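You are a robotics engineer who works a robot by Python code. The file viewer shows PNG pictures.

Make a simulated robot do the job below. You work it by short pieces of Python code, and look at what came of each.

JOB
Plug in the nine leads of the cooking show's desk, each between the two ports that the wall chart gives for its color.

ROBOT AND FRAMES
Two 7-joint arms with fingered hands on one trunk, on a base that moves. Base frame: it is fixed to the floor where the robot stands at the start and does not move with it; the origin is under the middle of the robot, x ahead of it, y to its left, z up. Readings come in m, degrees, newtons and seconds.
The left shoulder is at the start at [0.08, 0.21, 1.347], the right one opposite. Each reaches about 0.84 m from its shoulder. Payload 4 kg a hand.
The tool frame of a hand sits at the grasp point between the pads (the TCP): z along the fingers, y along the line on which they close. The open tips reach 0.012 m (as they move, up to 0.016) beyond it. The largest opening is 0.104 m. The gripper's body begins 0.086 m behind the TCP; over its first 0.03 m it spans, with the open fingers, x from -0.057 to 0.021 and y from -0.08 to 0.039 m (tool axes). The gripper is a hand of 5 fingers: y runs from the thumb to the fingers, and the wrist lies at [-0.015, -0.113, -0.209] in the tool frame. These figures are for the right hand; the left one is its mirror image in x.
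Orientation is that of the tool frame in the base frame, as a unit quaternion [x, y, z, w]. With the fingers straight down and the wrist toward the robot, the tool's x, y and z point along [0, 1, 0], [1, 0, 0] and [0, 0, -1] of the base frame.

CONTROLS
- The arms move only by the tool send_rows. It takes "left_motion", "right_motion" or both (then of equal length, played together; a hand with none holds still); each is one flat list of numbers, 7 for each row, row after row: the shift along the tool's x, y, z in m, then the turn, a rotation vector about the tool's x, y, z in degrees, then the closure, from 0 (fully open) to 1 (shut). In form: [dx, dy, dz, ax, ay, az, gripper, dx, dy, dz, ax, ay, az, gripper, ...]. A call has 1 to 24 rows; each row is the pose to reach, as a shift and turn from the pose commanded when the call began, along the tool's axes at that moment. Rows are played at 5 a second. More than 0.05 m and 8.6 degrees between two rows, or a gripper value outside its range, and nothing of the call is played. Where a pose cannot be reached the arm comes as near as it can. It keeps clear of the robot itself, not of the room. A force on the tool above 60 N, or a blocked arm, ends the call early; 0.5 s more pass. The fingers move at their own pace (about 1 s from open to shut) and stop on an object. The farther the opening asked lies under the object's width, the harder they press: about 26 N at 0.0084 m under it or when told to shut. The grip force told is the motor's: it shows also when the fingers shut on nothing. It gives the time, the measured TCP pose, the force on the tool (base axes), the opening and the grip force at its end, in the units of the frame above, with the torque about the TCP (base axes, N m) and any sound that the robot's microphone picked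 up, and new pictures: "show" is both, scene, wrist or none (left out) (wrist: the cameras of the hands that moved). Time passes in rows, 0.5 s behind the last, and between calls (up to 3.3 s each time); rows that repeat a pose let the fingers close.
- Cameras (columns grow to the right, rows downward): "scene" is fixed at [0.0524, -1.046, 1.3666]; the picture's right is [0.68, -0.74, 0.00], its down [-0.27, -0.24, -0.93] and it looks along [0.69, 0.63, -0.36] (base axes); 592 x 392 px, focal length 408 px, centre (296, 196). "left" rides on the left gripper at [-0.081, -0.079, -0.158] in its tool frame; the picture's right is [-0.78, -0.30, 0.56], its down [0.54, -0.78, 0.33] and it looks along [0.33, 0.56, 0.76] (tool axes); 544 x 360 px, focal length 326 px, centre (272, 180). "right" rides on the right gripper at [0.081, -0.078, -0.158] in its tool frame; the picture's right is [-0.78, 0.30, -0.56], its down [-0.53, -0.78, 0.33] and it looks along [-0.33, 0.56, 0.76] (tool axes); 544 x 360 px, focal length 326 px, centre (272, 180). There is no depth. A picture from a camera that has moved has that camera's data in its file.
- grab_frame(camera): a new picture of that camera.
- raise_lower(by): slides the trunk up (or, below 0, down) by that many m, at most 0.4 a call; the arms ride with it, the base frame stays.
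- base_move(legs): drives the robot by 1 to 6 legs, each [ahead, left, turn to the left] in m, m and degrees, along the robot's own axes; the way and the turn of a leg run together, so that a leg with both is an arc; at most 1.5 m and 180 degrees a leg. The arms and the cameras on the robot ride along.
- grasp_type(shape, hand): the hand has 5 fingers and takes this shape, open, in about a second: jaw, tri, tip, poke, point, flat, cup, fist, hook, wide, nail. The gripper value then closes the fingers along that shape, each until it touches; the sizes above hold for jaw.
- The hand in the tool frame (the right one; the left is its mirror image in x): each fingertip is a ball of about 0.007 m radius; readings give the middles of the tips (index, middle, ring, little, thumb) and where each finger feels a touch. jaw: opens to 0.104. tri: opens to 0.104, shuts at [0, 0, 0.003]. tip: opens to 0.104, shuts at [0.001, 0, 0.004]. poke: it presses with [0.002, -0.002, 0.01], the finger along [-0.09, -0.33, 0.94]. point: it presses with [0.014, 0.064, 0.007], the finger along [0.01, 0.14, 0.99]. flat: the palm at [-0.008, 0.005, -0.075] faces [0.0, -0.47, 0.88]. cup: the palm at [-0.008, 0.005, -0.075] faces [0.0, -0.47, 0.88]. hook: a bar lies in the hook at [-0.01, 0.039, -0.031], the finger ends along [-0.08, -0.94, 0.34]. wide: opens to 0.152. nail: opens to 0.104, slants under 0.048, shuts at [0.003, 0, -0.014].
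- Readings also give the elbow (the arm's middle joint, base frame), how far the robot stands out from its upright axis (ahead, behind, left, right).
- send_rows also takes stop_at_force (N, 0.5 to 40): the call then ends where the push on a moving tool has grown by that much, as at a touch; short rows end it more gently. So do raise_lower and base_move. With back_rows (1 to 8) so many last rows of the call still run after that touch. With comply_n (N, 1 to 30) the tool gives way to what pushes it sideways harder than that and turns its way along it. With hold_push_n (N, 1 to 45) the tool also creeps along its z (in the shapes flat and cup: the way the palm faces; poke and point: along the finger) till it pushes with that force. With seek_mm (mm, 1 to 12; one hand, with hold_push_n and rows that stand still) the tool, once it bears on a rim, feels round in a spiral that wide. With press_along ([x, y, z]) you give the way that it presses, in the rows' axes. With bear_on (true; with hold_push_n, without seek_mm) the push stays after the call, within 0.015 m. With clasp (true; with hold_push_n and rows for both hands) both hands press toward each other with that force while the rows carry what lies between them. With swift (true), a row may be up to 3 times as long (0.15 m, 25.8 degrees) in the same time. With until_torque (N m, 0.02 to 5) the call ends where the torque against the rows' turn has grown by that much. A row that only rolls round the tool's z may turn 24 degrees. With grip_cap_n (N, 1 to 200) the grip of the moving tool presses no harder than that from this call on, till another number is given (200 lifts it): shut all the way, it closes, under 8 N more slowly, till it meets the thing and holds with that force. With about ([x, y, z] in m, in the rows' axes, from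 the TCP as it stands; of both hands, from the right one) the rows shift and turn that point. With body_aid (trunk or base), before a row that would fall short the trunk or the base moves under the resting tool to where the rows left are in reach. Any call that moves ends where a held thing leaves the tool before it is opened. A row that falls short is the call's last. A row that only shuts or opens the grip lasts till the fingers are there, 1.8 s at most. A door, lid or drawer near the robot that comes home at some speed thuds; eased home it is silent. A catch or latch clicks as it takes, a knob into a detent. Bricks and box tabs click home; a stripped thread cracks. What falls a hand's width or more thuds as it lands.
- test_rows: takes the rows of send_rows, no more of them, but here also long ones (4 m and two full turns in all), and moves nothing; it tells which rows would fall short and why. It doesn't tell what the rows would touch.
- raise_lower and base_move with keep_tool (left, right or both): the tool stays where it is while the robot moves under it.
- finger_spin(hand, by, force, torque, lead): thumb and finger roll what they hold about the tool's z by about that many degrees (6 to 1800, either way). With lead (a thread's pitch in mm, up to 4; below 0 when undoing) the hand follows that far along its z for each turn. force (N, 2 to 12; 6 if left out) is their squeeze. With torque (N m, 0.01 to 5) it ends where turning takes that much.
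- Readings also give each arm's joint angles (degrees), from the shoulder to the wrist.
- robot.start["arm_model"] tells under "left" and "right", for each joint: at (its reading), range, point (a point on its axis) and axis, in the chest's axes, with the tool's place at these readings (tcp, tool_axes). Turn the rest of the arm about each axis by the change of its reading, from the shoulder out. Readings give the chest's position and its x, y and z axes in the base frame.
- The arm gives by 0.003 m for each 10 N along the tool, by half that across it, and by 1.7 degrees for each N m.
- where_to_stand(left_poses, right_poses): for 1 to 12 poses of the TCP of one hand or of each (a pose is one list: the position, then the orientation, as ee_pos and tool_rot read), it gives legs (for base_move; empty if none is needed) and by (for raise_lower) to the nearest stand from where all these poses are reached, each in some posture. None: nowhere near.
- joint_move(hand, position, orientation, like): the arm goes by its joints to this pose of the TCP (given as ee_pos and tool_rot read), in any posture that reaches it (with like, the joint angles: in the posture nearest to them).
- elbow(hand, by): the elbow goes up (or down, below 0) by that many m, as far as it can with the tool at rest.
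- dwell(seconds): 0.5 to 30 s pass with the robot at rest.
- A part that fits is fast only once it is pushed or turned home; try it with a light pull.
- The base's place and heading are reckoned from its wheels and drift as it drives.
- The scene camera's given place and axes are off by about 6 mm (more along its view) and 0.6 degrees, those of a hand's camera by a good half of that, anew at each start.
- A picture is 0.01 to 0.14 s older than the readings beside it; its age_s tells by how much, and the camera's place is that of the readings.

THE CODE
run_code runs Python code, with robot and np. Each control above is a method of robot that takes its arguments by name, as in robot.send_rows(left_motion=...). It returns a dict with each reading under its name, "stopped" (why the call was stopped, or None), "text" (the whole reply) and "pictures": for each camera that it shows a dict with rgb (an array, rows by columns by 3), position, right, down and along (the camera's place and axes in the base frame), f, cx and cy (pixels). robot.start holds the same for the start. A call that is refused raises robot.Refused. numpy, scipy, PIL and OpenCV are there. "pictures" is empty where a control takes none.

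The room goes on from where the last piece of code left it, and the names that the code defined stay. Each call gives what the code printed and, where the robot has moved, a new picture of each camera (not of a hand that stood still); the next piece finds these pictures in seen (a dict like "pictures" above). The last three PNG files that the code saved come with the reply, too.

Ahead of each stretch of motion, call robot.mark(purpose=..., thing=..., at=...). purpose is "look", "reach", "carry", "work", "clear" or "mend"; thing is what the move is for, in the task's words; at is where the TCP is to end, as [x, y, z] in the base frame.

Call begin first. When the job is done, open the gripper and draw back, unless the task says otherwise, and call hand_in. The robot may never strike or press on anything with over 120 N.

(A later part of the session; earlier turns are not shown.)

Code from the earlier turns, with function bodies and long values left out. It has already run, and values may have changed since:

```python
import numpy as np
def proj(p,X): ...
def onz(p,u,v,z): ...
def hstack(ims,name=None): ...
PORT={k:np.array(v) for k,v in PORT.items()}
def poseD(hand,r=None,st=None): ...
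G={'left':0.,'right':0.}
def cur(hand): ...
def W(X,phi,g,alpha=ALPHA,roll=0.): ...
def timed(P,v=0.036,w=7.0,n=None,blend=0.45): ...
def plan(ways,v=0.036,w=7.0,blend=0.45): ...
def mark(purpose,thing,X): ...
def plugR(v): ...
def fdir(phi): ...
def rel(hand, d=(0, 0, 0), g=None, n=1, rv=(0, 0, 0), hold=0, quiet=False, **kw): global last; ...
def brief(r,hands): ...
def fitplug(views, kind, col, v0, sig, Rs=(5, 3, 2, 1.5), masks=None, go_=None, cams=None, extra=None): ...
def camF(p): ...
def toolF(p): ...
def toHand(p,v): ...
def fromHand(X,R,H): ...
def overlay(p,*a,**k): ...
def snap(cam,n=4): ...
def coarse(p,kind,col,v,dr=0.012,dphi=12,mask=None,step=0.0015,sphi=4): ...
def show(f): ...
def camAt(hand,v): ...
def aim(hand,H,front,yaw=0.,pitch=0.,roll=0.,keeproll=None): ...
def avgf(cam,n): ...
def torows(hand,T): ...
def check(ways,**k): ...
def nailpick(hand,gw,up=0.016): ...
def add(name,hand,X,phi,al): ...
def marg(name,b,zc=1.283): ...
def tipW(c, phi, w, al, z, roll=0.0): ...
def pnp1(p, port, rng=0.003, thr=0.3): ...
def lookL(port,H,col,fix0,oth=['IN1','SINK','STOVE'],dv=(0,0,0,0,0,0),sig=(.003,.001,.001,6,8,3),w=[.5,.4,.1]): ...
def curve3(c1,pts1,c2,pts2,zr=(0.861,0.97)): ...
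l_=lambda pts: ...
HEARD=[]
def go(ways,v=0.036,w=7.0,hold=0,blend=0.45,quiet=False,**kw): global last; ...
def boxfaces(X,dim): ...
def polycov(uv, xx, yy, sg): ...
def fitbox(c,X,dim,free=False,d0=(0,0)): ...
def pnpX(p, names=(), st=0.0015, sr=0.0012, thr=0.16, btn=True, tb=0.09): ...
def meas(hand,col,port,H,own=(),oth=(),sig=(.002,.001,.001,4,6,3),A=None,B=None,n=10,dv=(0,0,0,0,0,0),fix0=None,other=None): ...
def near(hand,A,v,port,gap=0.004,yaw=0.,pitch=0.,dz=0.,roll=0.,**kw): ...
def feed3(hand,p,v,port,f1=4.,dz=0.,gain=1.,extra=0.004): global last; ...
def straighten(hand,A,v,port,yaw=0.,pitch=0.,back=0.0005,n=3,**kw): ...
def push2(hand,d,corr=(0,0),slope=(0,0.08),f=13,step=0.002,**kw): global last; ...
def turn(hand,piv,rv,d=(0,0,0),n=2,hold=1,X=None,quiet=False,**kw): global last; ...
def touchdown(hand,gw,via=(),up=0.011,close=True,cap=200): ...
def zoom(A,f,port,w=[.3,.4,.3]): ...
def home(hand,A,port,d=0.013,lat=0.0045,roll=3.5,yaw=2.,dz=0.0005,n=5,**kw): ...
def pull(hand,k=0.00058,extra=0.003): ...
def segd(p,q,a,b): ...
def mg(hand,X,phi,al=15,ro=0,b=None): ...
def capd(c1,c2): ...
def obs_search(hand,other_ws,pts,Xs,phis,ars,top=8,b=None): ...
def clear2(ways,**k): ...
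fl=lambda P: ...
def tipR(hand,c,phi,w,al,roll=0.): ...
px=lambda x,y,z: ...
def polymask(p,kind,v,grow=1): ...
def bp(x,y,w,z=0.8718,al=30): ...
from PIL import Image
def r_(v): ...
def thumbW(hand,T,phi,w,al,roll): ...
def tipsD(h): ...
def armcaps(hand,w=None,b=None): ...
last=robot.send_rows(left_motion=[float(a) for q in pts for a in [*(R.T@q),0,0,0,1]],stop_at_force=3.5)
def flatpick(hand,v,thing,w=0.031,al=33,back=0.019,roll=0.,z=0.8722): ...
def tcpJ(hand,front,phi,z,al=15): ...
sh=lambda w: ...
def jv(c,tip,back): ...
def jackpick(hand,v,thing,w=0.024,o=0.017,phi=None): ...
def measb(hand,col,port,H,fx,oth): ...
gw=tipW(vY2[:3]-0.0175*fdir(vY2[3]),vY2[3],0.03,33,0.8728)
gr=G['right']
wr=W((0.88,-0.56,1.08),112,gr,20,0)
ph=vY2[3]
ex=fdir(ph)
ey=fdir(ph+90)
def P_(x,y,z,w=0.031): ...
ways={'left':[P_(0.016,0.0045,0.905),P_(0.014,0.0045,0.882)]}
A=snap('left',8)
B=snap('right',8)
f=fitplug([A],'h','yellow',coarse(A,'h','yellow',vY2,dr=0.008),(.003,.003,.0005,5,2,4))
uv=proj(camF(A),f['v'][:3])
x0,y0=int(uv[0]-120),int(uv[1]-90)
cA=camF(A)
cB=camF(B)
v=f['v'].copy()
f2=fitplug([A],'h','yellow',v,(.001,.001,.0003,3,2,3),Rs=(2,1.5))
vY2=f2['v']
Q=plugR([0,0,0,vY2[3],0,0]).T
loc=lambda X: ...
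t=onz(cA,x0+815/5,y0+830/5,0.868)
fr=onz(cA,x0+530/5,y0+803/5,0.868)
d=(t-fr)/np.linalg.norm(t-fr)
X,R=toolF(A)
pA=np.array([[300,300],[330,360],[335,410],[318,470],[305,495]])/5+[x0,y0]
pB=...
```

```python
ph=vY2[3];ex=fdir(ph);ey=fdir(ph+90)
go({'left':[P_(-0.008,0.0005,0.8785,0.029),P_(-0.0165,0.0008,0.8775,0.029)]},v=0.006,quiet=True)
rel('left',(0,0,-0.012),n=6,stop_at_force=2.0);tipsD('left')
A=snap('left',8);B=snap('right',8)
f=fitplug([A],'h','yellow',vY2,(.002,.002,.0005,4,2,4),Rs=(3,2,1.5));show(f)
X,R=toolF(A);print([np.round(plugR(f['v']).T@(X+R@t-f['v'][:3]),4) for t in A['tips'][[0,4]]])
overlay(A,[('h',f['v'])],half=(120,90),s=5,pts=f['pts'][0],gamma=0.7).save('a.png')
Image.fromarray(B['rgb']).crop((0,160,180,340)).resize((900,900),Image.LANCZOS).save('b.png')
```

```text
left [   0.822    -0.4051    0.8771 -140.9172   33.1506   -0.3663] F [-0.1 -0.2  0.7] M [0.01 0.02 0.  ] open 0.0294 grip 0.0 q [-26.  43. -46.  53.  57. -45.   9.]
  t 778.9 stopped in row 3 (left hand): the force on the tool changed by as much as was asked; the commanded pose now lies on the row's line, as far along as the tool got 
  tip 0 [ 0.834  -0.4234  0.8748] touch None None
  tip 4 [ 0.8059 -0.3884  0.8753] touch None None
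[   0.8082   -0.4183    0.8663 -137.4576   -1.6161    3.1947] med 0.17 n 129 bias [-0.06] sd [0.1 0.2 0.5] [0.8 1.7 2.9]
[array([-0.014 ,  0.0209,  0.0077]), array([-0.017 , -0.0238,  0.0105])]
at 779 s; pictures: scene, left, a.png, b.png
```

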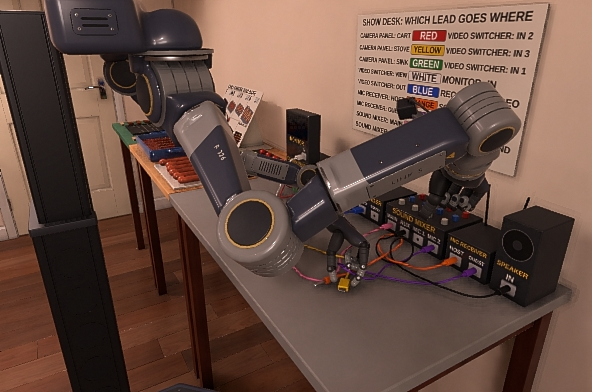

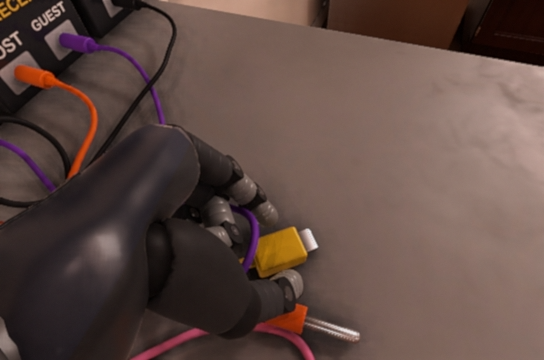

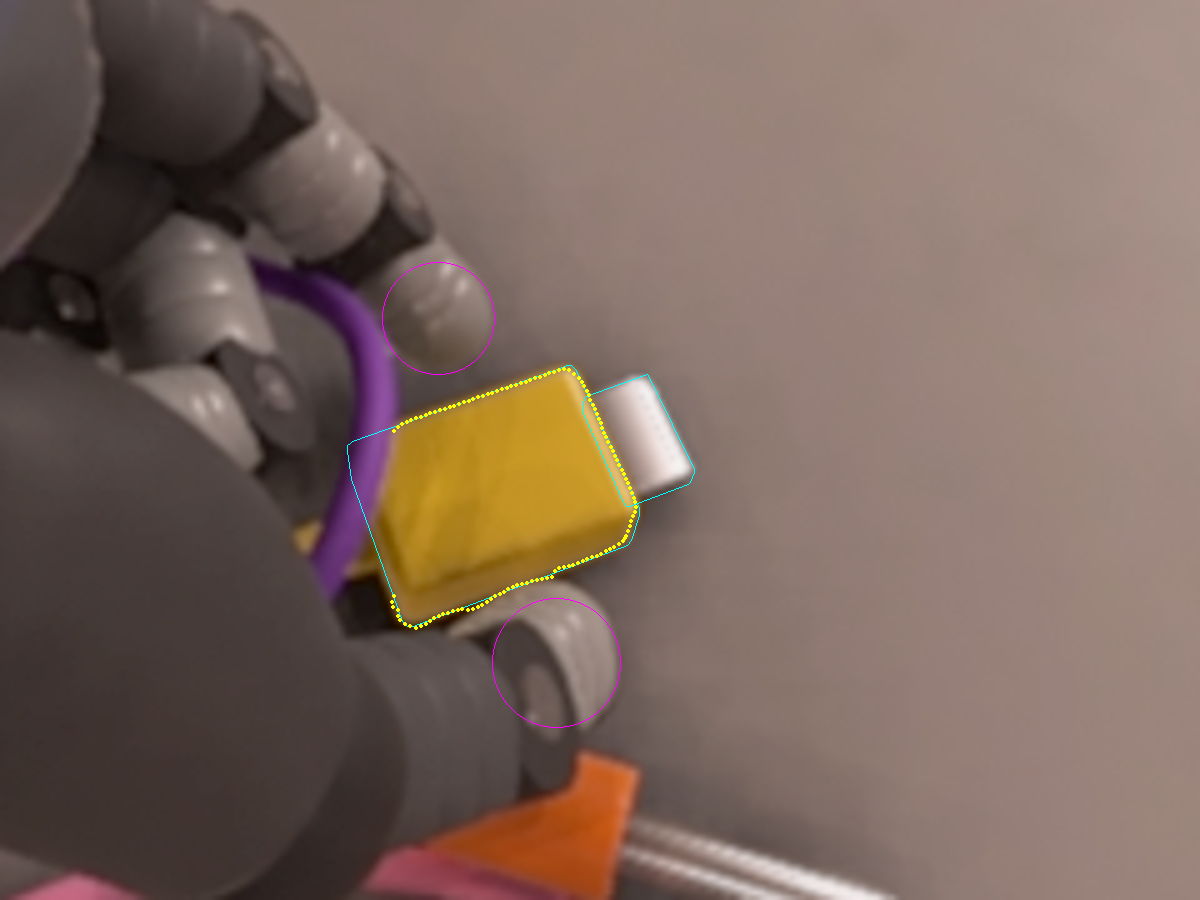

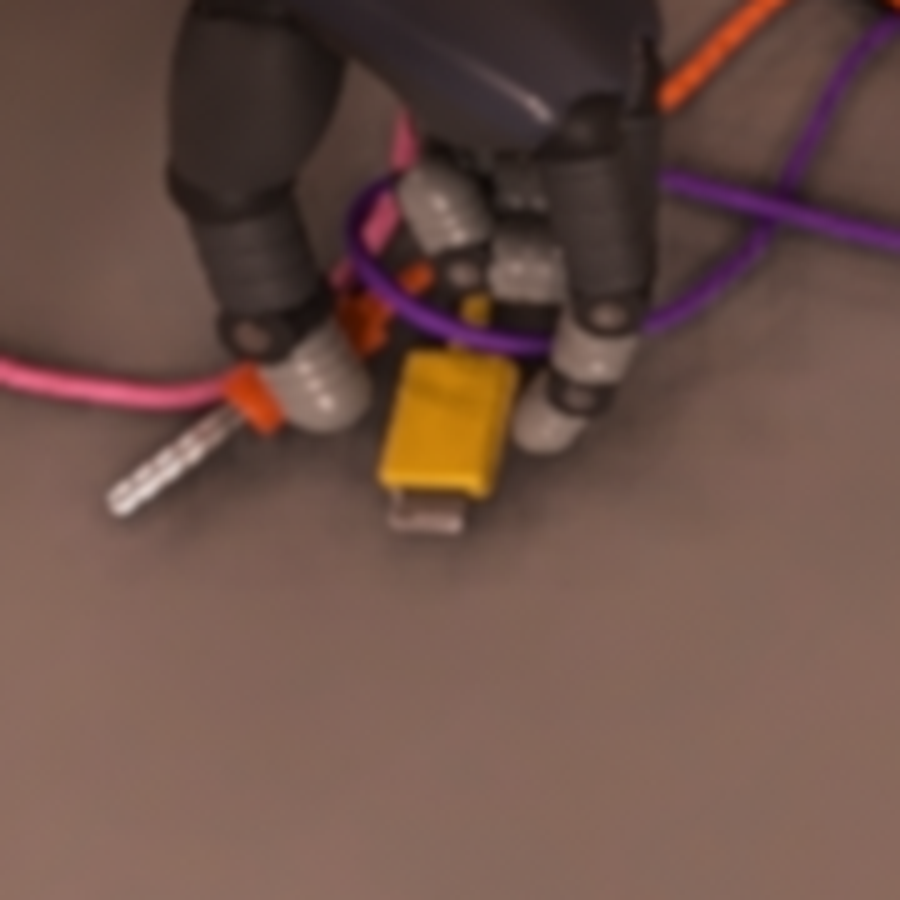

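```python
vY2=f['v'].copy();ph=-139.;ex=fdir(vY2[3]);ey=fdir(vY2[3]+90)
X,R=poseD('left');zt=(X+R@[0,0,0.0033])[2]
go({'left':[P_(-0.0165,-0.0045,zt-0.0005,0.041)]},v=0.006,hold=1,quiet=True,stop_at_force=5)
go({'left':[P_(-0.0168,0.0003,zt,0.028)]},v=0.006,quiet=True)
rel('left',(0,0,-0.009),n=5,stop_at_force=2.0);tipsD('left')
A=snap('left',8);B=snap('right',8)
f=fitplug([A],'h','yellow',vY2,(.002,.002,.0005,4,2,4),Rs=(4,2,1.5));show(f)
X,R=toolF(A);print([np.round(plugR(f['v']).T@(X+R@t-f['v'][:3]),4) for t in A['tips'][[0,4]]])
hstack([overlay(A,[('h',f['v'])],half=(100,90),s=4,pts=f['pts'][0],gamma=0.7),Image.fromarray(B['rgb']).crop((0,160,180,340)).resize((720,720),Image.LANCZOS)],'a.png')
```

```text
left [   0.8223   -0.4073    0.8739 -139.0827   33.218     0.0483] F [ 0.7 -0.6  1.3] M [-0.03  0.02  0.  ] open 0.0273 grip 0.0 q [-26.  42. -46.  53.  54. -43.  11.]
  t 782.9 stopped in row 5 (left hand): the force on the tool changed by as much as was asked; the commanded pose now lies on the row's line, as far along as the tool got {'left_touch': [None, None, None, None, [0.0053, -0.0244, 0.0121]]}
  tip 0 [ 0.8339 -0.4247  0.8709] touch None None
  tip 4 [ 0.8067 -0.3924  0.8715] touch [ 0.8047 -0.3903  0.8609] [ -2.    2.1 -10.7]
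[   0.8109   -0.4174    0.8661 -136.1709   -1.9849    3.1243] med 0.18 n 139 bias [-0.3] sd [0.1 0.2 0.5] [0.8 1.6 2.9]
[array([-0.0123,  0.0212,  0.0011]), array([-0.0151, -0.0208,  0.0039])]
at 783 s; pictures: scene, left, a.png
```

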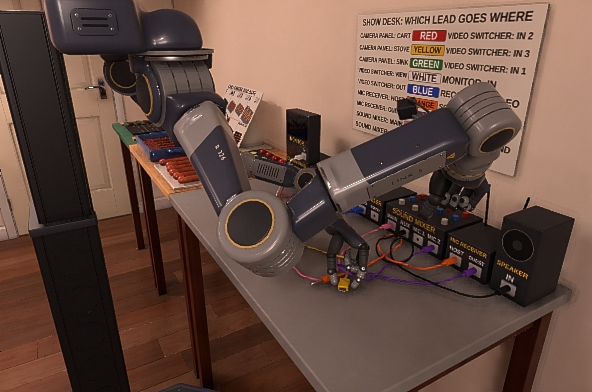

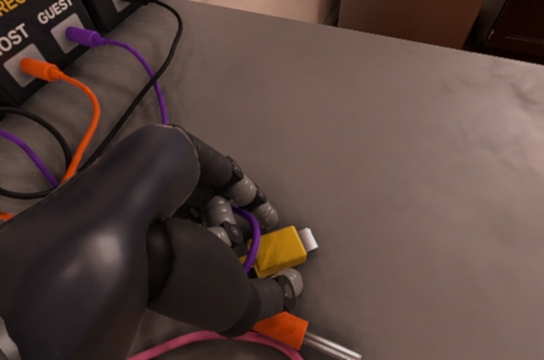

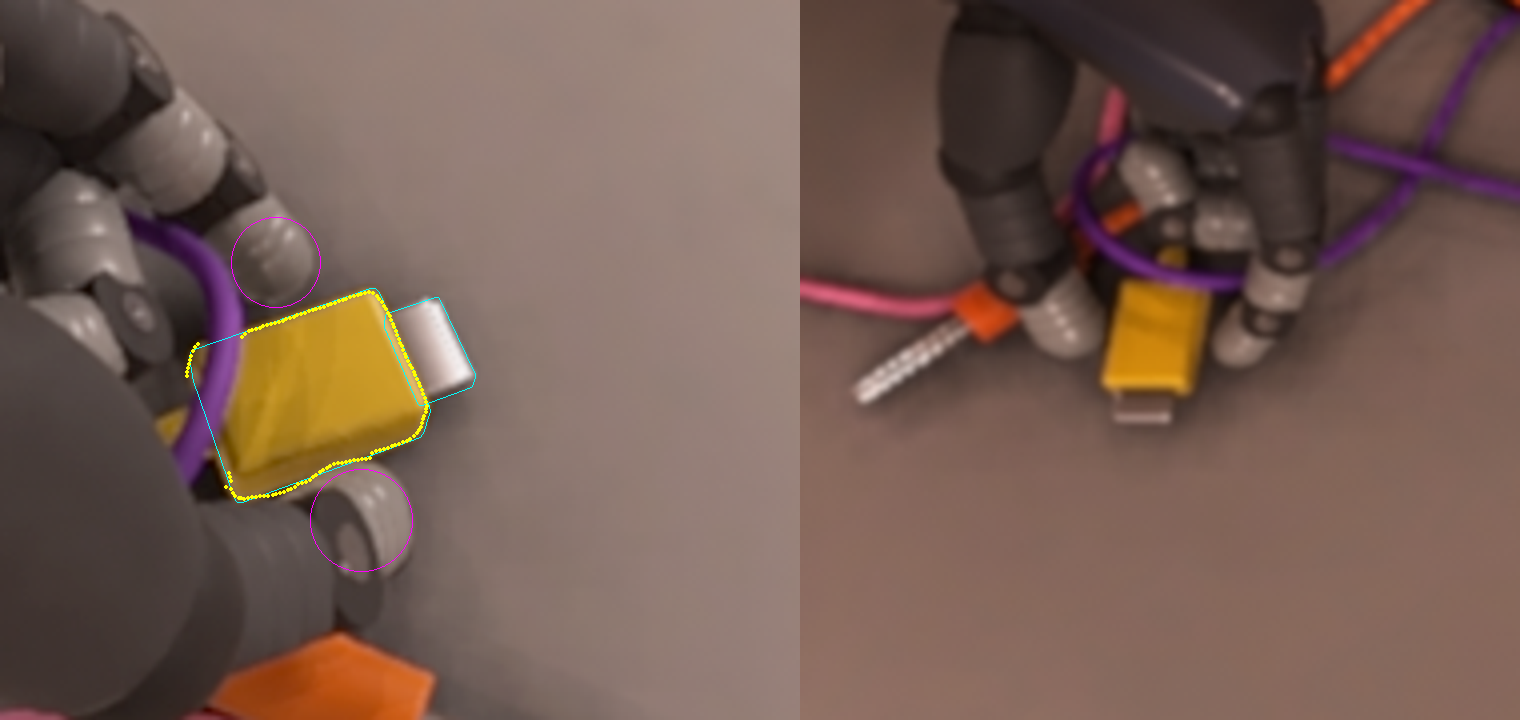

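```python
rel('left',-0.0035*fdir(-136)+[0,0,0.0001],rv=(0,0,3),n=2,quiet=True)
rel('left',g=1.0,grip_cap_n=22,hold=3);tipsD('left')
A=snap('left',8);B=snap('right',8)
f=fitplug([A],'h','yellow',f['v'],(.002,.002,.0005,4,2,4),Rs=(4,2,1.5));show(f);H=toHand(A,f['v']);print(H[0])
hstack([overlay(A,[('h',f['v'])],half=(70,60),s=6,pts=f['pts'][0],gamma=0.7),Image.fromarray(B['rgb']).crop((0,160,180,340)).resize((720,720),Image.LANCZOS)],'a.png')
```

```text
left [   0.8248   -0.4043    0.8742 -136.4149   32.8791    0.4348] F [ 0.2  0.4 -0.1] M [-0.01 -0.   -0.01] open 0.0119 grip 21.6 q [-25.  40. -46.  56.  50. -42.  16.]
  t 785.4  {'left_mean force': [0.25, 0.14, 0.2], 'left_touch': [[-0.0014, 0.0101, 0.004], None, None, None, [0.0005, -0.0107, 0.0023]], 'right_mean force': [0.03, -0.04, 0.1]}
  tip 0 [ 0.8327 -0.4167  0.8717] touch [ 0.8294 -0.4139  0.8717] [-3.3  2.8 -0.1]
  tip 4 [ 0.8132 -0.3939  0.8716] touch [ 0.8169 -0.3971  0.8719] [ 3.6 -3.2  0.3]
[   0.8099   -0.419     0.866  -136.8033   -2.3522    2.5758] med 0.08 n 72 bias [-0.42] sd [0.1 0.2 0.5] [0.8 1.6 3. ]
[-0.0124  0.0001  0.0164]
at 785 s; pictures: scene, left, a.png
```

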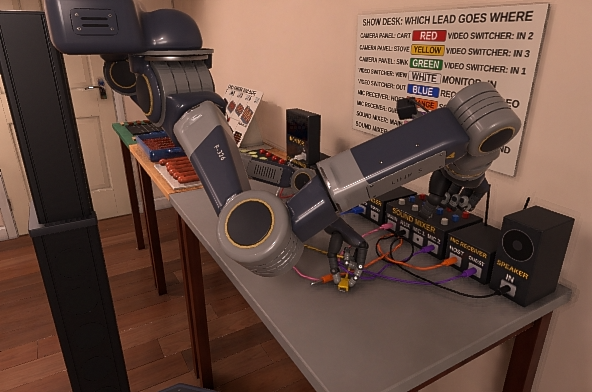

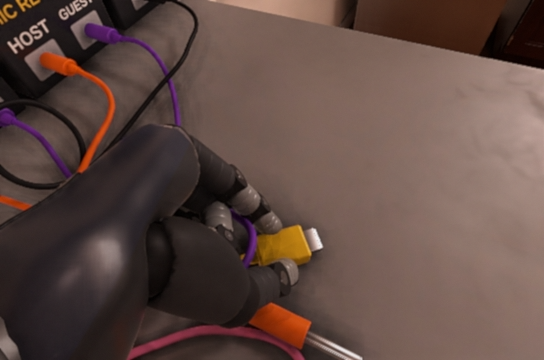

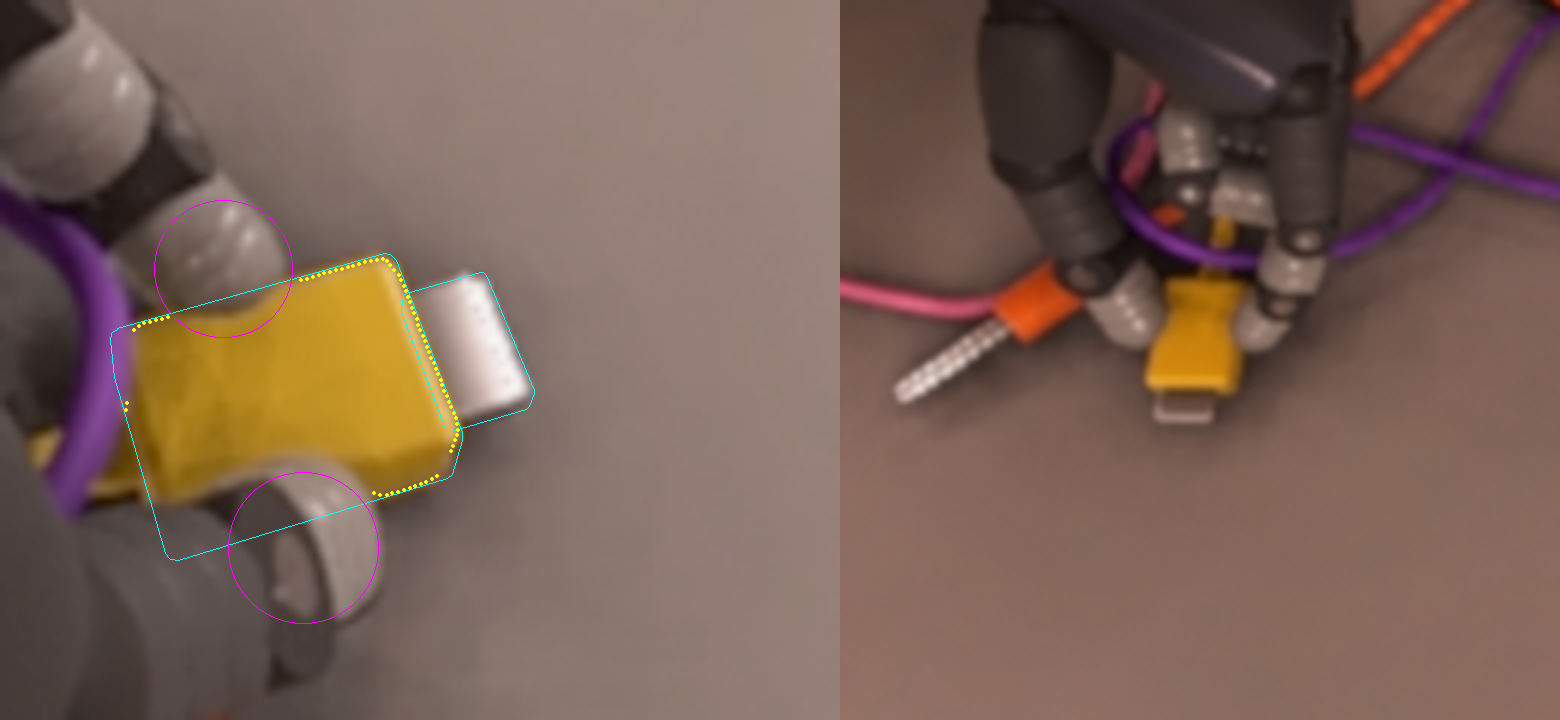

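```python
wo=aim('left',H,PORT['STOVE']-[0.02,0,0],yaw=2.5);mark('carry','yellow plug to CAMERA PANEL: STOVE',wo)
L=[W((0.826,-0.403,0.898),-136,1,33,0),W((0.79,-0.42,0.903),-140,1,33,0),W((0.745,-0.40,0.908),-145,1,33,0)]
ways={'left':L};clear2(ways,v=0.014)
if check(ways,v=0.014): go(ways,v=0.014,stop_at_force=3.5);tipsD('left')
A=snap('left',6);B=snap('right',6);S=snap('scene',6)
Image.fromarray(B['rgb']).crop((0,60,300,360)).resize((1050,1050),Image.LANCZOS).save('a.png')
Image.fromarray(S['rgb']).crop((270,205,500,315)).resize((1380,660),Image.LANCZOS).save('b.png')
```

```text
arm-arm clearance cm [17, 16, 15, 15, 15, 15, 15, 16, 15, 15]
10 rows: ['every row is in reach']
left [   0.7454   -0.4005    0.907  -144.6232   33.0216   -0.208 ] F [ 1.1 -0.1 -0.8] M [-0.01 -0.04 -0.02] open 0.0118 grip 21.9 q [-25.  36. -48.  71.  46. -51.  20.]
  t 790.2  {'left_touch': [[-0.0009, 0.0102, 0.0032], None, None, None, [0.0, -0.0106, 0.0032]]}
  tip 0 [ 0.7514 -0.4139  0.9044] touch [ 0.7493 -0.4103  0.9048] [-2.1  3.6  0.4]
  tip 4 [ 0.7354 -0.3886  0.9045] touch [ 0.7379 -0.3929  0.9044] [ 2.5 -4.3 -0.2]
at 790 s; pictures: scene, left, a.png, b.png
```

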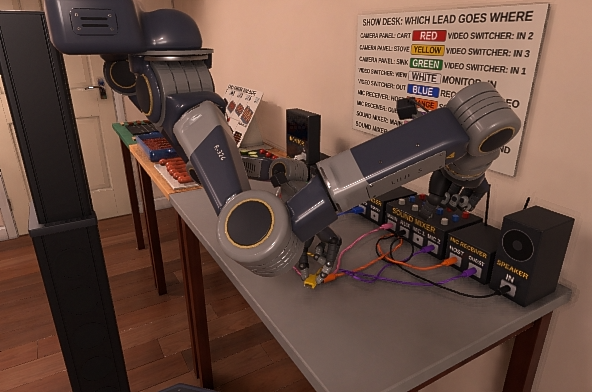

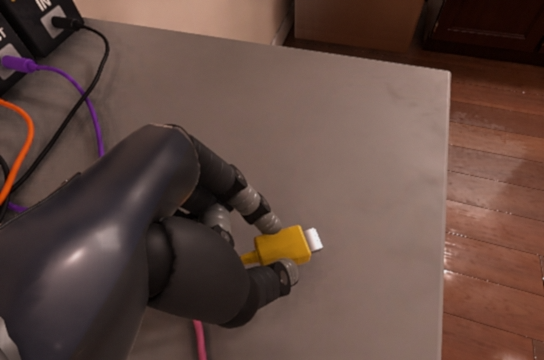

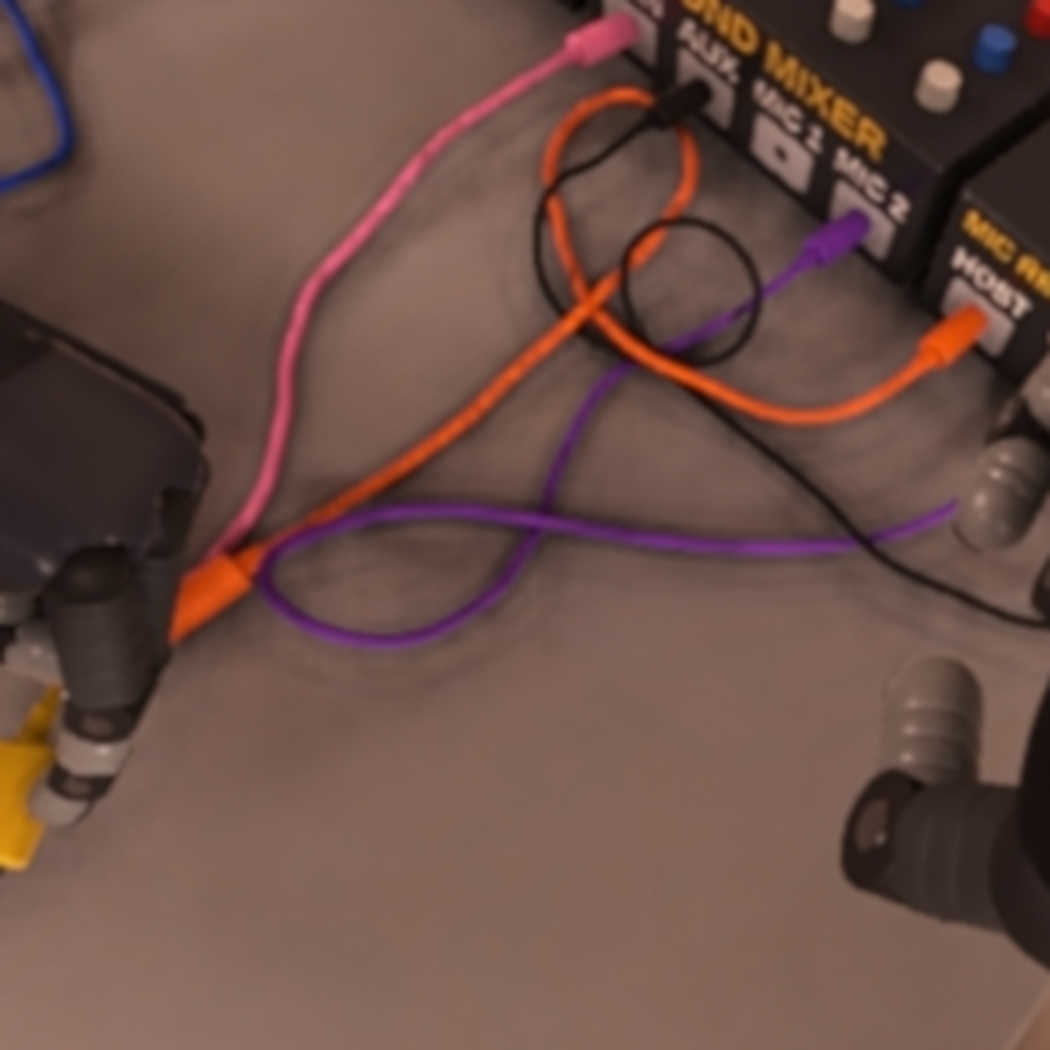

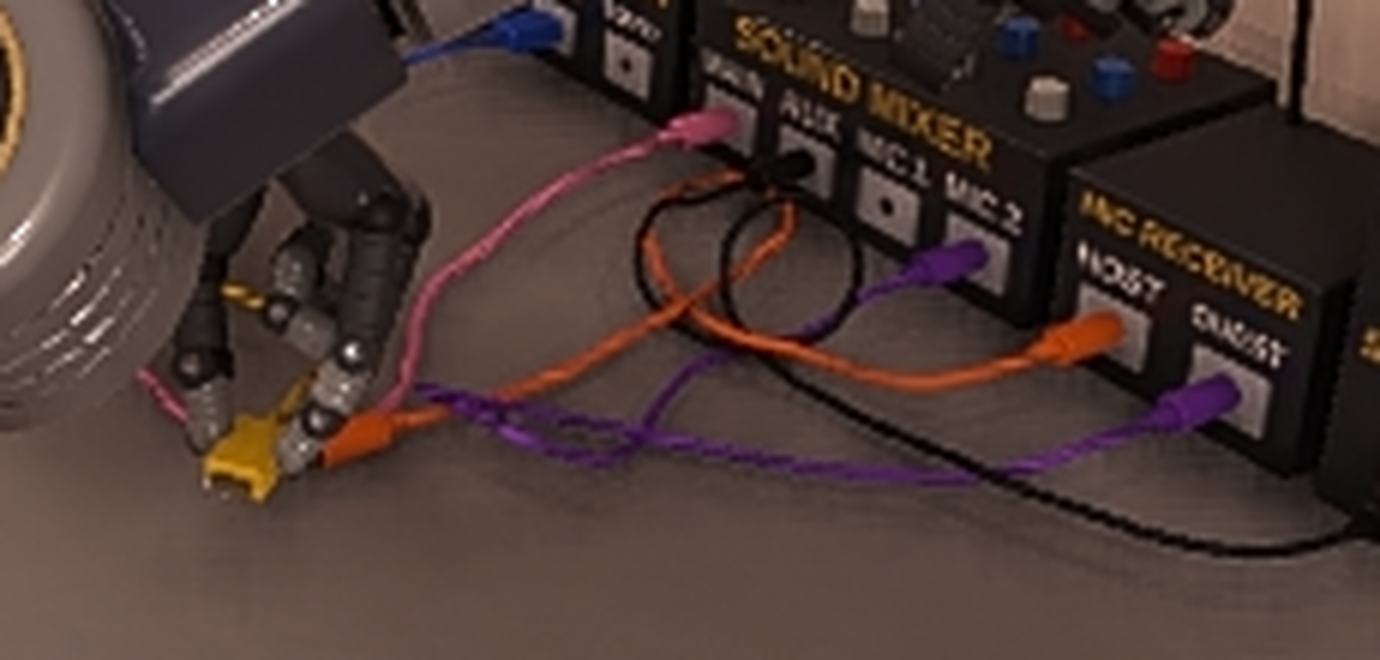

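```python
L=[W((0.77,-0.385,0.935),-105,1,33,0),W((0.85,-0.31,0.955),-45,1,33,0),W((0.895,-0.15,0.965),10,1,33,0),W((0.895,0.05,0.965),30,1,33,0),W((0.905,0.22,0.965),18,1,33,0),W((0.965,0.252,0.955),6,1,33,0)]
for w in L: print(mg('left',w[:3],*w[3:6]),end=' ')
cr=cur('right');wobs=W((1.025,-0.04,1.0),102,gr,38,-20)
ways1={'left':L[:3]};clear2(ways1,v=0.03);check(ways1,v=0.03)
ways={'left':L};clear2(ways,v=0.03);check(ways,v=0.03)
Tt,n=plan(ways,v=0.03);print(n,np.round(Tt['left'][:,1],2))
```

```text
54 24 15 20 20 36 arm-arm clearance cm [15, 14, 14, 13, 13, 12, 12, 12, 12, 11, 10, 10, 9, 9, 9, 9, 9, 9, 10, 11, 12, 12, 12, 12, 12]
25 rows: ['every row is in reach']
arm-arm clearance cm [15, 14, 14, 13, 13, 12, 12, 12, 12, 11, 10, 9, 9, 9, 9, 9, 9, 10, 11, 11, 12, 13, 13, 13, 14, 15, 16, 17, 18, 20, 23, 26, 28, 28, 29, 29, 29, 29]
38 rows: ['every row is in reach']
38 [-0.4  -0.4  -0.4  -0.39 -0.39 -0.38 -0.38 -0.37 -0.36 -0.36 -0.35 -0.34 -0.33 -0.32 -0.3  -0.29 -0.27 -0.25 -0.24 -0.21 -0.19 -0.17 -0.14 -0.11 -0.08 -0.05
 -0.02  0.01  0.04  0.07  0.1   0.13  0.16  0.19  0.22  0.24  0.25  0.25]
at 790 s; pictures: scene
```

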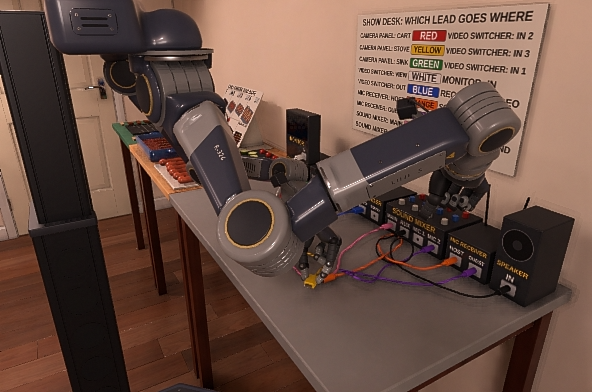

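```python
def goT(T,dry=False,**kw):
    global last
    n=len(next(iter(T.values())))
    if dry:
        print('clear',np.round(np.array([capd(armcaps('left',T['left'][i]),armcaps('right',T['right'][i])) for i in range(n)])*100).astype(int).tolist())
        idx=np.unique(np.linspace(0,n-1,min(n,24)).round().astype(int));t=robot.test_rows(**{h+'_motion':torows(h,T[h][idx]) for h in T});print([l for l in t['text'].split('\n') if 'fingertips' not in l]);return 'every row is in reach' in t['text']
    for ix in np.array_split(np.arange(n),int(np.ceil(n/24))):
        last=robot.send_rows(**{h+'_motion':torows(h,T[h][ix]) for h in T},**kw)
        for h in T:G[h]=float(T[h][ix[-1],6])
        if last.get('heard'): print('HEARD',last['heard']);HEARD.append((last['t'],last['heard']))
        if last['stopped'] or last.get('heard'):break
    brief(last,T)
TR=timed([cr,W((0.95,-0.35,1.06),108,gr,28,-10),W((1.01,-0.12,1.02),103,gr,36,-18),wobs],0.036,7.0,19,0.45)
T={'left':Tt['left'],'right':np.vstack([np.repeat(cr[None],n-len(TR),0),TR])}
if goT(T,dry=True):
    goT(T);tipsD('left')
A=snap('left',8);B=snap('right',8);S=snap('scene',6)
Image.fromarray(A['rgb']).resize((1360,900),Image.LANCZOS).save('a.png')
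Image.fromarray(B['rgb']).crop((0,40,300,360)).resize((1050,1120),Image.LANCZOS).save('b.png')
```

```text
clear [15, 15, 14, 13, 13, 12, 12, 12, 12, 11, 10, 10, 9, 9, 9, 9, 9, 10, 11, 11, 12, 12, 12, 13, 13, 13, 13, 13, 13, 14, 14, 14, 15, 15, 16, 15, 15, 15]
['every row is in reach']
left [ 0.9634  0.2515  0.9509  5.8482 33.0787 -0.3199] F [ 0.5 -0.5 -0.3] M [-0.03  0.01 -0.01] open 0.0119 grip 22.3 q [-47.  25.  66. 100. -51. -69.  83.]
right [  1.0262  -0.0382   0.9983 102.181   37.7581 -19.9432] F [0.5 0.  0.1] M [ 0.01 -0.01  0.04] open 0.0215 grip 0.2 q [ 23.  36. -61.  83.  40. -34.  30.]
  t 799.5  {'left_touch': [[-0.0012, 0.0105, 0.0036], None, None, None, [-0.0004, -0.0106, 0.0033]]}
  tip 0 [0.9647 0.2661 0.9483] touch [0.9653 0.2623 0.9485] [ 0.5 -3.9  0.2]
  tip 4 [0.9681 0.2367 0.9485] touch [0.9666 0.2412 0.9484] [-1.5  4.5 -0.1]
at 800 s; pictures: scene, right, left, a.png, b.png
```

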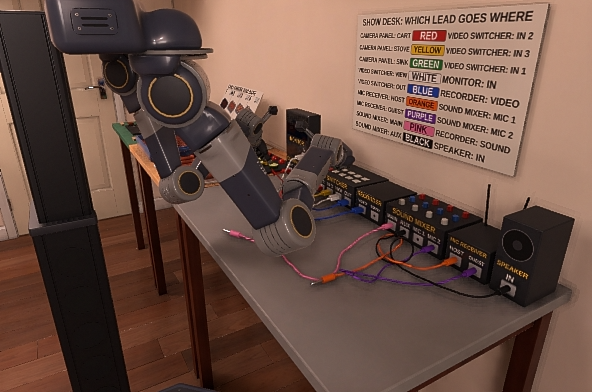

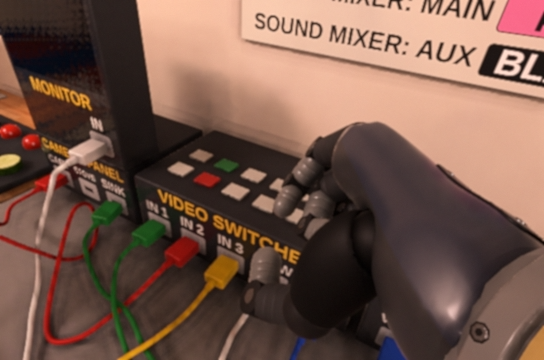

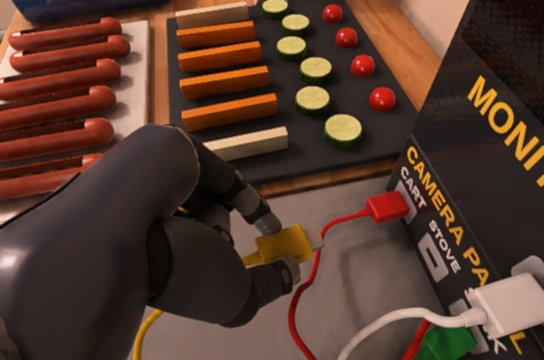

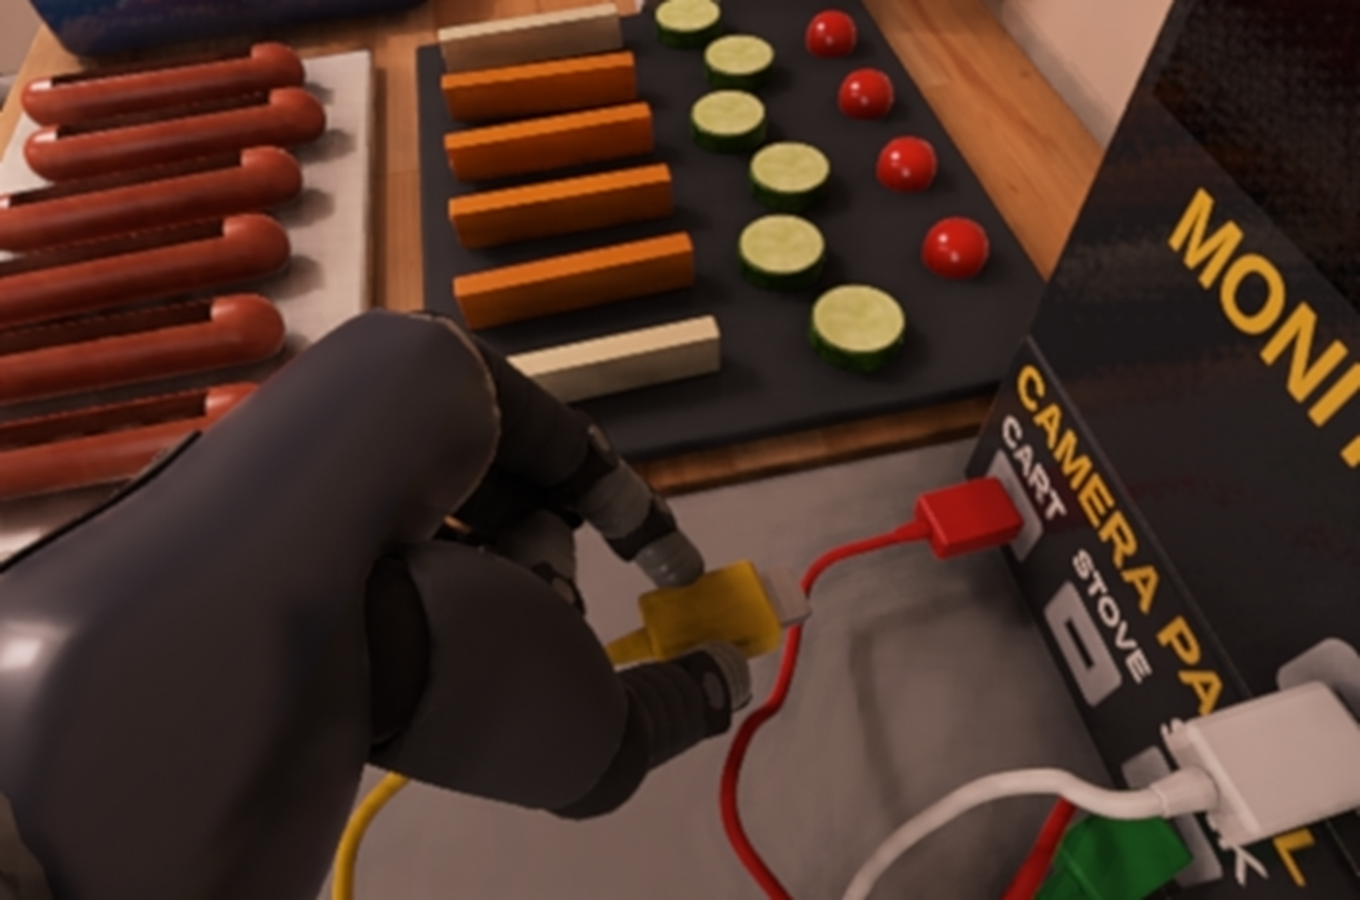

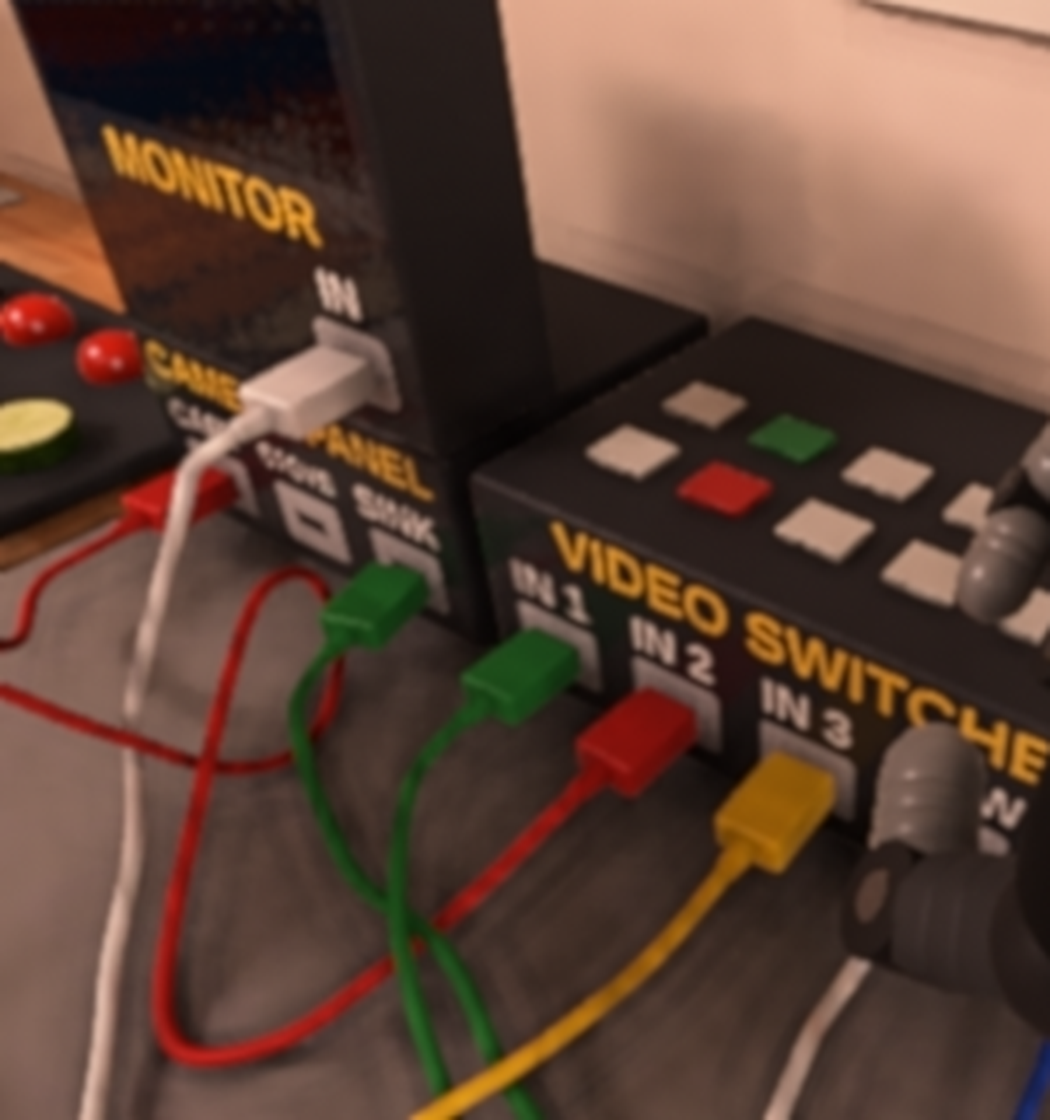

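```python
pnpX(A,['STOVE'],thr=0.25);pnpX(B,['STOVE'],thr=0.25)
cA=camF(A);cB=camF(B)
print('red');curve3(cA,np.array([(880,543),(830,560),(785,680),(740,740),(728,800),(750,860),(785,897)])/2.5,cB,np.array([(130,520),(60,565),(30,610),(0,645),(-30,670),(0,690),(100,735),(200,768),(290,755),(335,690)])/3.5+[0,40])
print('red loop');curve3(cA,np.array([(1060,815),(1040,855),(1015,895)])/2.5,cB,np.array([(335,690),(335,620),(315,575),(280,578),(250,610),(225,700),(200,800),(170,950)])/3.5+[0,40])
print('white');curve3(cA,np.array([(1150,805),(1100,800),(1040,783),(980,792),(920,825),(855,890)])/2.5,cB,np.array([(250,425),(200,460),(180,500),(160,590),(135,700),(130,850),(110,980)])/3.5+[0,40])
f=fitplug([A],'h','yellow',fromHand(*toolF(A),H),(.001,.001,.001,3,4,2));show(f);H=toHand(A,f['v']);print(H[0])
wo=aim('left',H,PORT['STOVE']-[0.021,0,-0.0005]-(toolF(A)[0]-poseD('left')[0]),yaw=2.5);print(wo,camAt('left',wo+[0.022,0,0,0,0,0,0])['position'])
```

```text
pnpX left ['STOVE'] fix [ 2.  -1.8  0.3] [-0.01 -0.01 -0.01] res [0.02]
pnpX right ['STOVE', (0, 0), (0, 1), (0, 2), (1, 0), (1, 2)] fix [ 1.9  0.2 -0.1] [ 0.02 -0.   -0.02] res [0.07 0.08 0.09 0.03 0.15 0.29]
red
(np.float64(352.0), np.float64(217.2)) [[1.037, 0.289, 0.885]]
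(np.float64(332.0), np.float64(224.0)) [[1.02, 0.289, 0.88]]
(np.float64(314.0), np.float64(272.0)) [[0.992, 0.247, 0.897]]
(np.float64(296.0), np.float64(296.0)) ('best', array([0.975, 0.232, 0.903]), np.float64(2.5))
(np.float64(291.2), np.float64(320.0)) ('best', array([0.968, 0.216, 0.914]), np.float64(7.5))
(np.float64(300.0), np.float64(344.0)) [[0.969, 0.201, 0.926]]
(np.float64(314.0), np.float64(358.8)) [[0.976, 0.193, 0.911], [0.974, 0.191, 0.934]]
red loop
(np.float64(424.0), np.float64(326.0)) [[1.059, 0.2, 0.878], [1.049, 0.197, 0.903]]
(np.float64(416.0), np.float64(342.0)) [[1.052, 0.192, 0.871], [1.038, 0.189, 0.91]]
(np.float64(406.0), np.float64(358.0)) [[1.028, 0.183, 0.912]]
white
(np.float64(460.0), np.float64(322.0)) [[1.042, 0.19, 0.961]]
(np.float64(440.0), np.float64(320.0)) [[1.035, 0.193, 0.957]]
(np.float64(416.0), np.float64(313.2)) [[1.03, 0.2, 0.946]]
(np.float64(392.0), np.float64(316.8)) [[1.023, 0.203, 0.93]]
(np.float64(368.0), np.float64(330.0)) [[1.012, 0.201, 0.912]]
(np.float64(342.0), np.float64(356.0)) [[0.995, 0.193, 0.894]]
[ 0.9857  0.2521  0.9439  7.9383 -1.1788  1.3578] med 0.09 n 81 bias [-0.69] sd [0.1 0.4 0.9] [0.6 1.6 1.8]
[-0.0132  0.0008  0.017 ]
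[ 1.0414  0.2445  0.8913  0.3925 34.4843 -1.6408  1.    ] [1.0433 0.1752 1.0703]
at 800 s; pictures: none, as the robot has not moved
```

```python
L=[W((0.995,0.272,0.945),5,1,33,0),W((1.026,0.27,0.925),3,1,34,-1),W((1.034,0.25,0.905),1,1,34.4,-1.5),wo]
ways={'left':L}
if check(ways,v=0.016):
    go(ways,v=0.016,hold=1,grip_cap_n=200,stop_at_force=4.5);tipsD('left')
    A,B,f=meas('left','yellow','STOVE',H,own=['STOVE'],oth=['STOVE'],sig=(.003,.002,.002,6,8,4),fix0=A['fix'])
```

```text
10 rows: ['every row is in reach']
left [ 1.0421  0.245   0.893   0.529  34.4301 -1.3208] F [-0.8  0.7  0.7] M [ 0.01  0.   -0.01] open 0.0106 grip 25.6 q [-35.  32.  61.  78. -54. -53.  86.]
  t 804.8  {'left_touch': [[-0.0005, 0.0098, 0.0043], None, None, None, [0.0007, -0.0111, 0.0037]]}
  tip 0 [1.0448 0.2594 0.8902] touch [1.0448 0.2548 0.8895] [-0.  -4.6 -0.7]
  tip 4 [1.0427 0.2304 0.89  ] touch [1.0437 0.2339 0.8898] [ 1.   3.5 -0.2]
pnpX left [] fix [0. 0. 0.] [0. 0. 0.] res []
pnpX right ['STOVE'] fix [ 1.6 -0.5  0.2] [-0.   -0.01 -0.02] res [0.02]
[ 1.0625  0.2429  0.8834 -3.9961 -1.184  -1.1056] med 0.13 n 125 bias [-0.44 -0.39] sd [0.1 0.2 0.5] [0.6 1.5 2.3]
pred [1.0639 0.2445 0.8853 2.7119 0.0324 0.375 ]  tip-port mm [-13.5  -0.7  -0.9]
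at 805 s; pictures: scene, left, a.png
```

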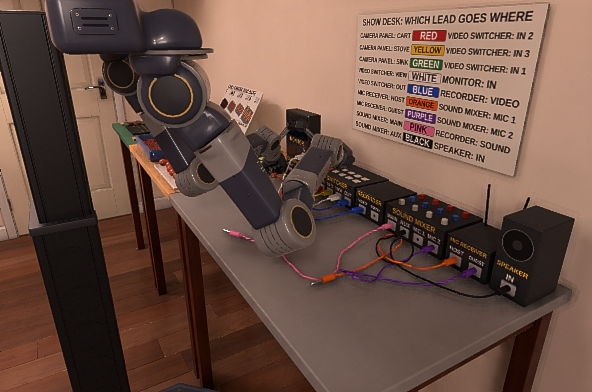

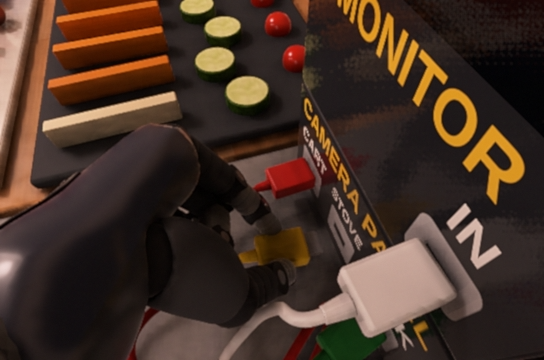

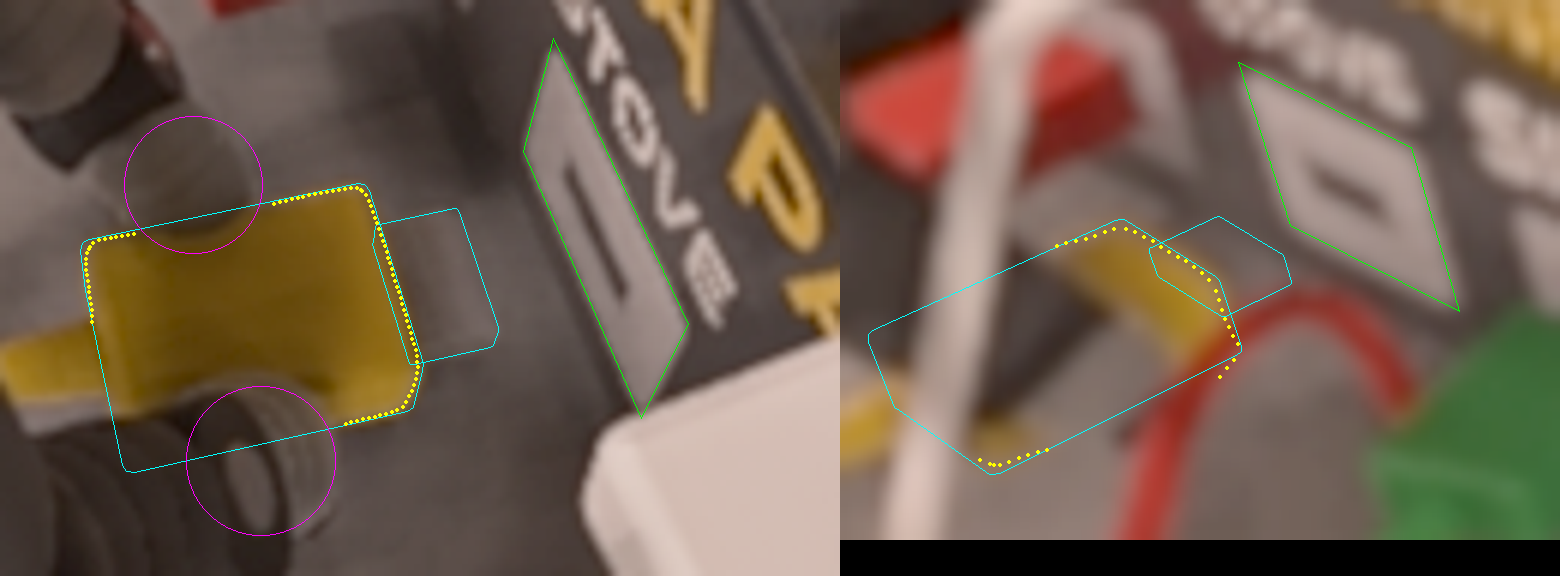

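```python
import inspect
mark('work','yellow lead into STOVE',cur('left')+[0.028,0,0,0,0,0,0])
fixA=A['fix']
H=near('left',A,f['v'],'STOVE',gap=0.004,yaw=1,dz=0.0006)
A,B,f=meas('left','yellow','STOVE',H,own=['STOVE'],oth=['STOVE'],fix0=fixA)
print(last.get('heard'))
```

```text
left [ 1.0523  0.2426  0.8946  5.4734 35.7833 -0.4078] F [-1.4  1.5 -0.6] M [ 0.03 -0.03  0.02] open 0.0103 grip 25.7 q [-34.  34.  60.  74. -62. -54.  96.]
  t 806.0  {'left_touch': [[0.0001, 0.0104, 0.0039], None, None, None, [0.0022, -0.0113, 0.0033]]}
pnpX left [] fix [0. 0. 0.] [0. 0. 0.] res []
pnpX right [] fix [0. 0. 0.] [0. 0. 0.] res []
[ 1.0728  0.2424  0.8846 -0.3588  0.2625 -0.4304] med 0.18 n 115 bias [-0.27 -0.56] sd [0.1 0.3 0.6] [0.6 1.4 2.4]
pred [ 1.0732  0.2422  0.886   0.8732  0.0247 -0.2744]  tip-port mm [-3.2 -0.6  0.5]
None
at 806 s; pictures: scene, left, a.png
```

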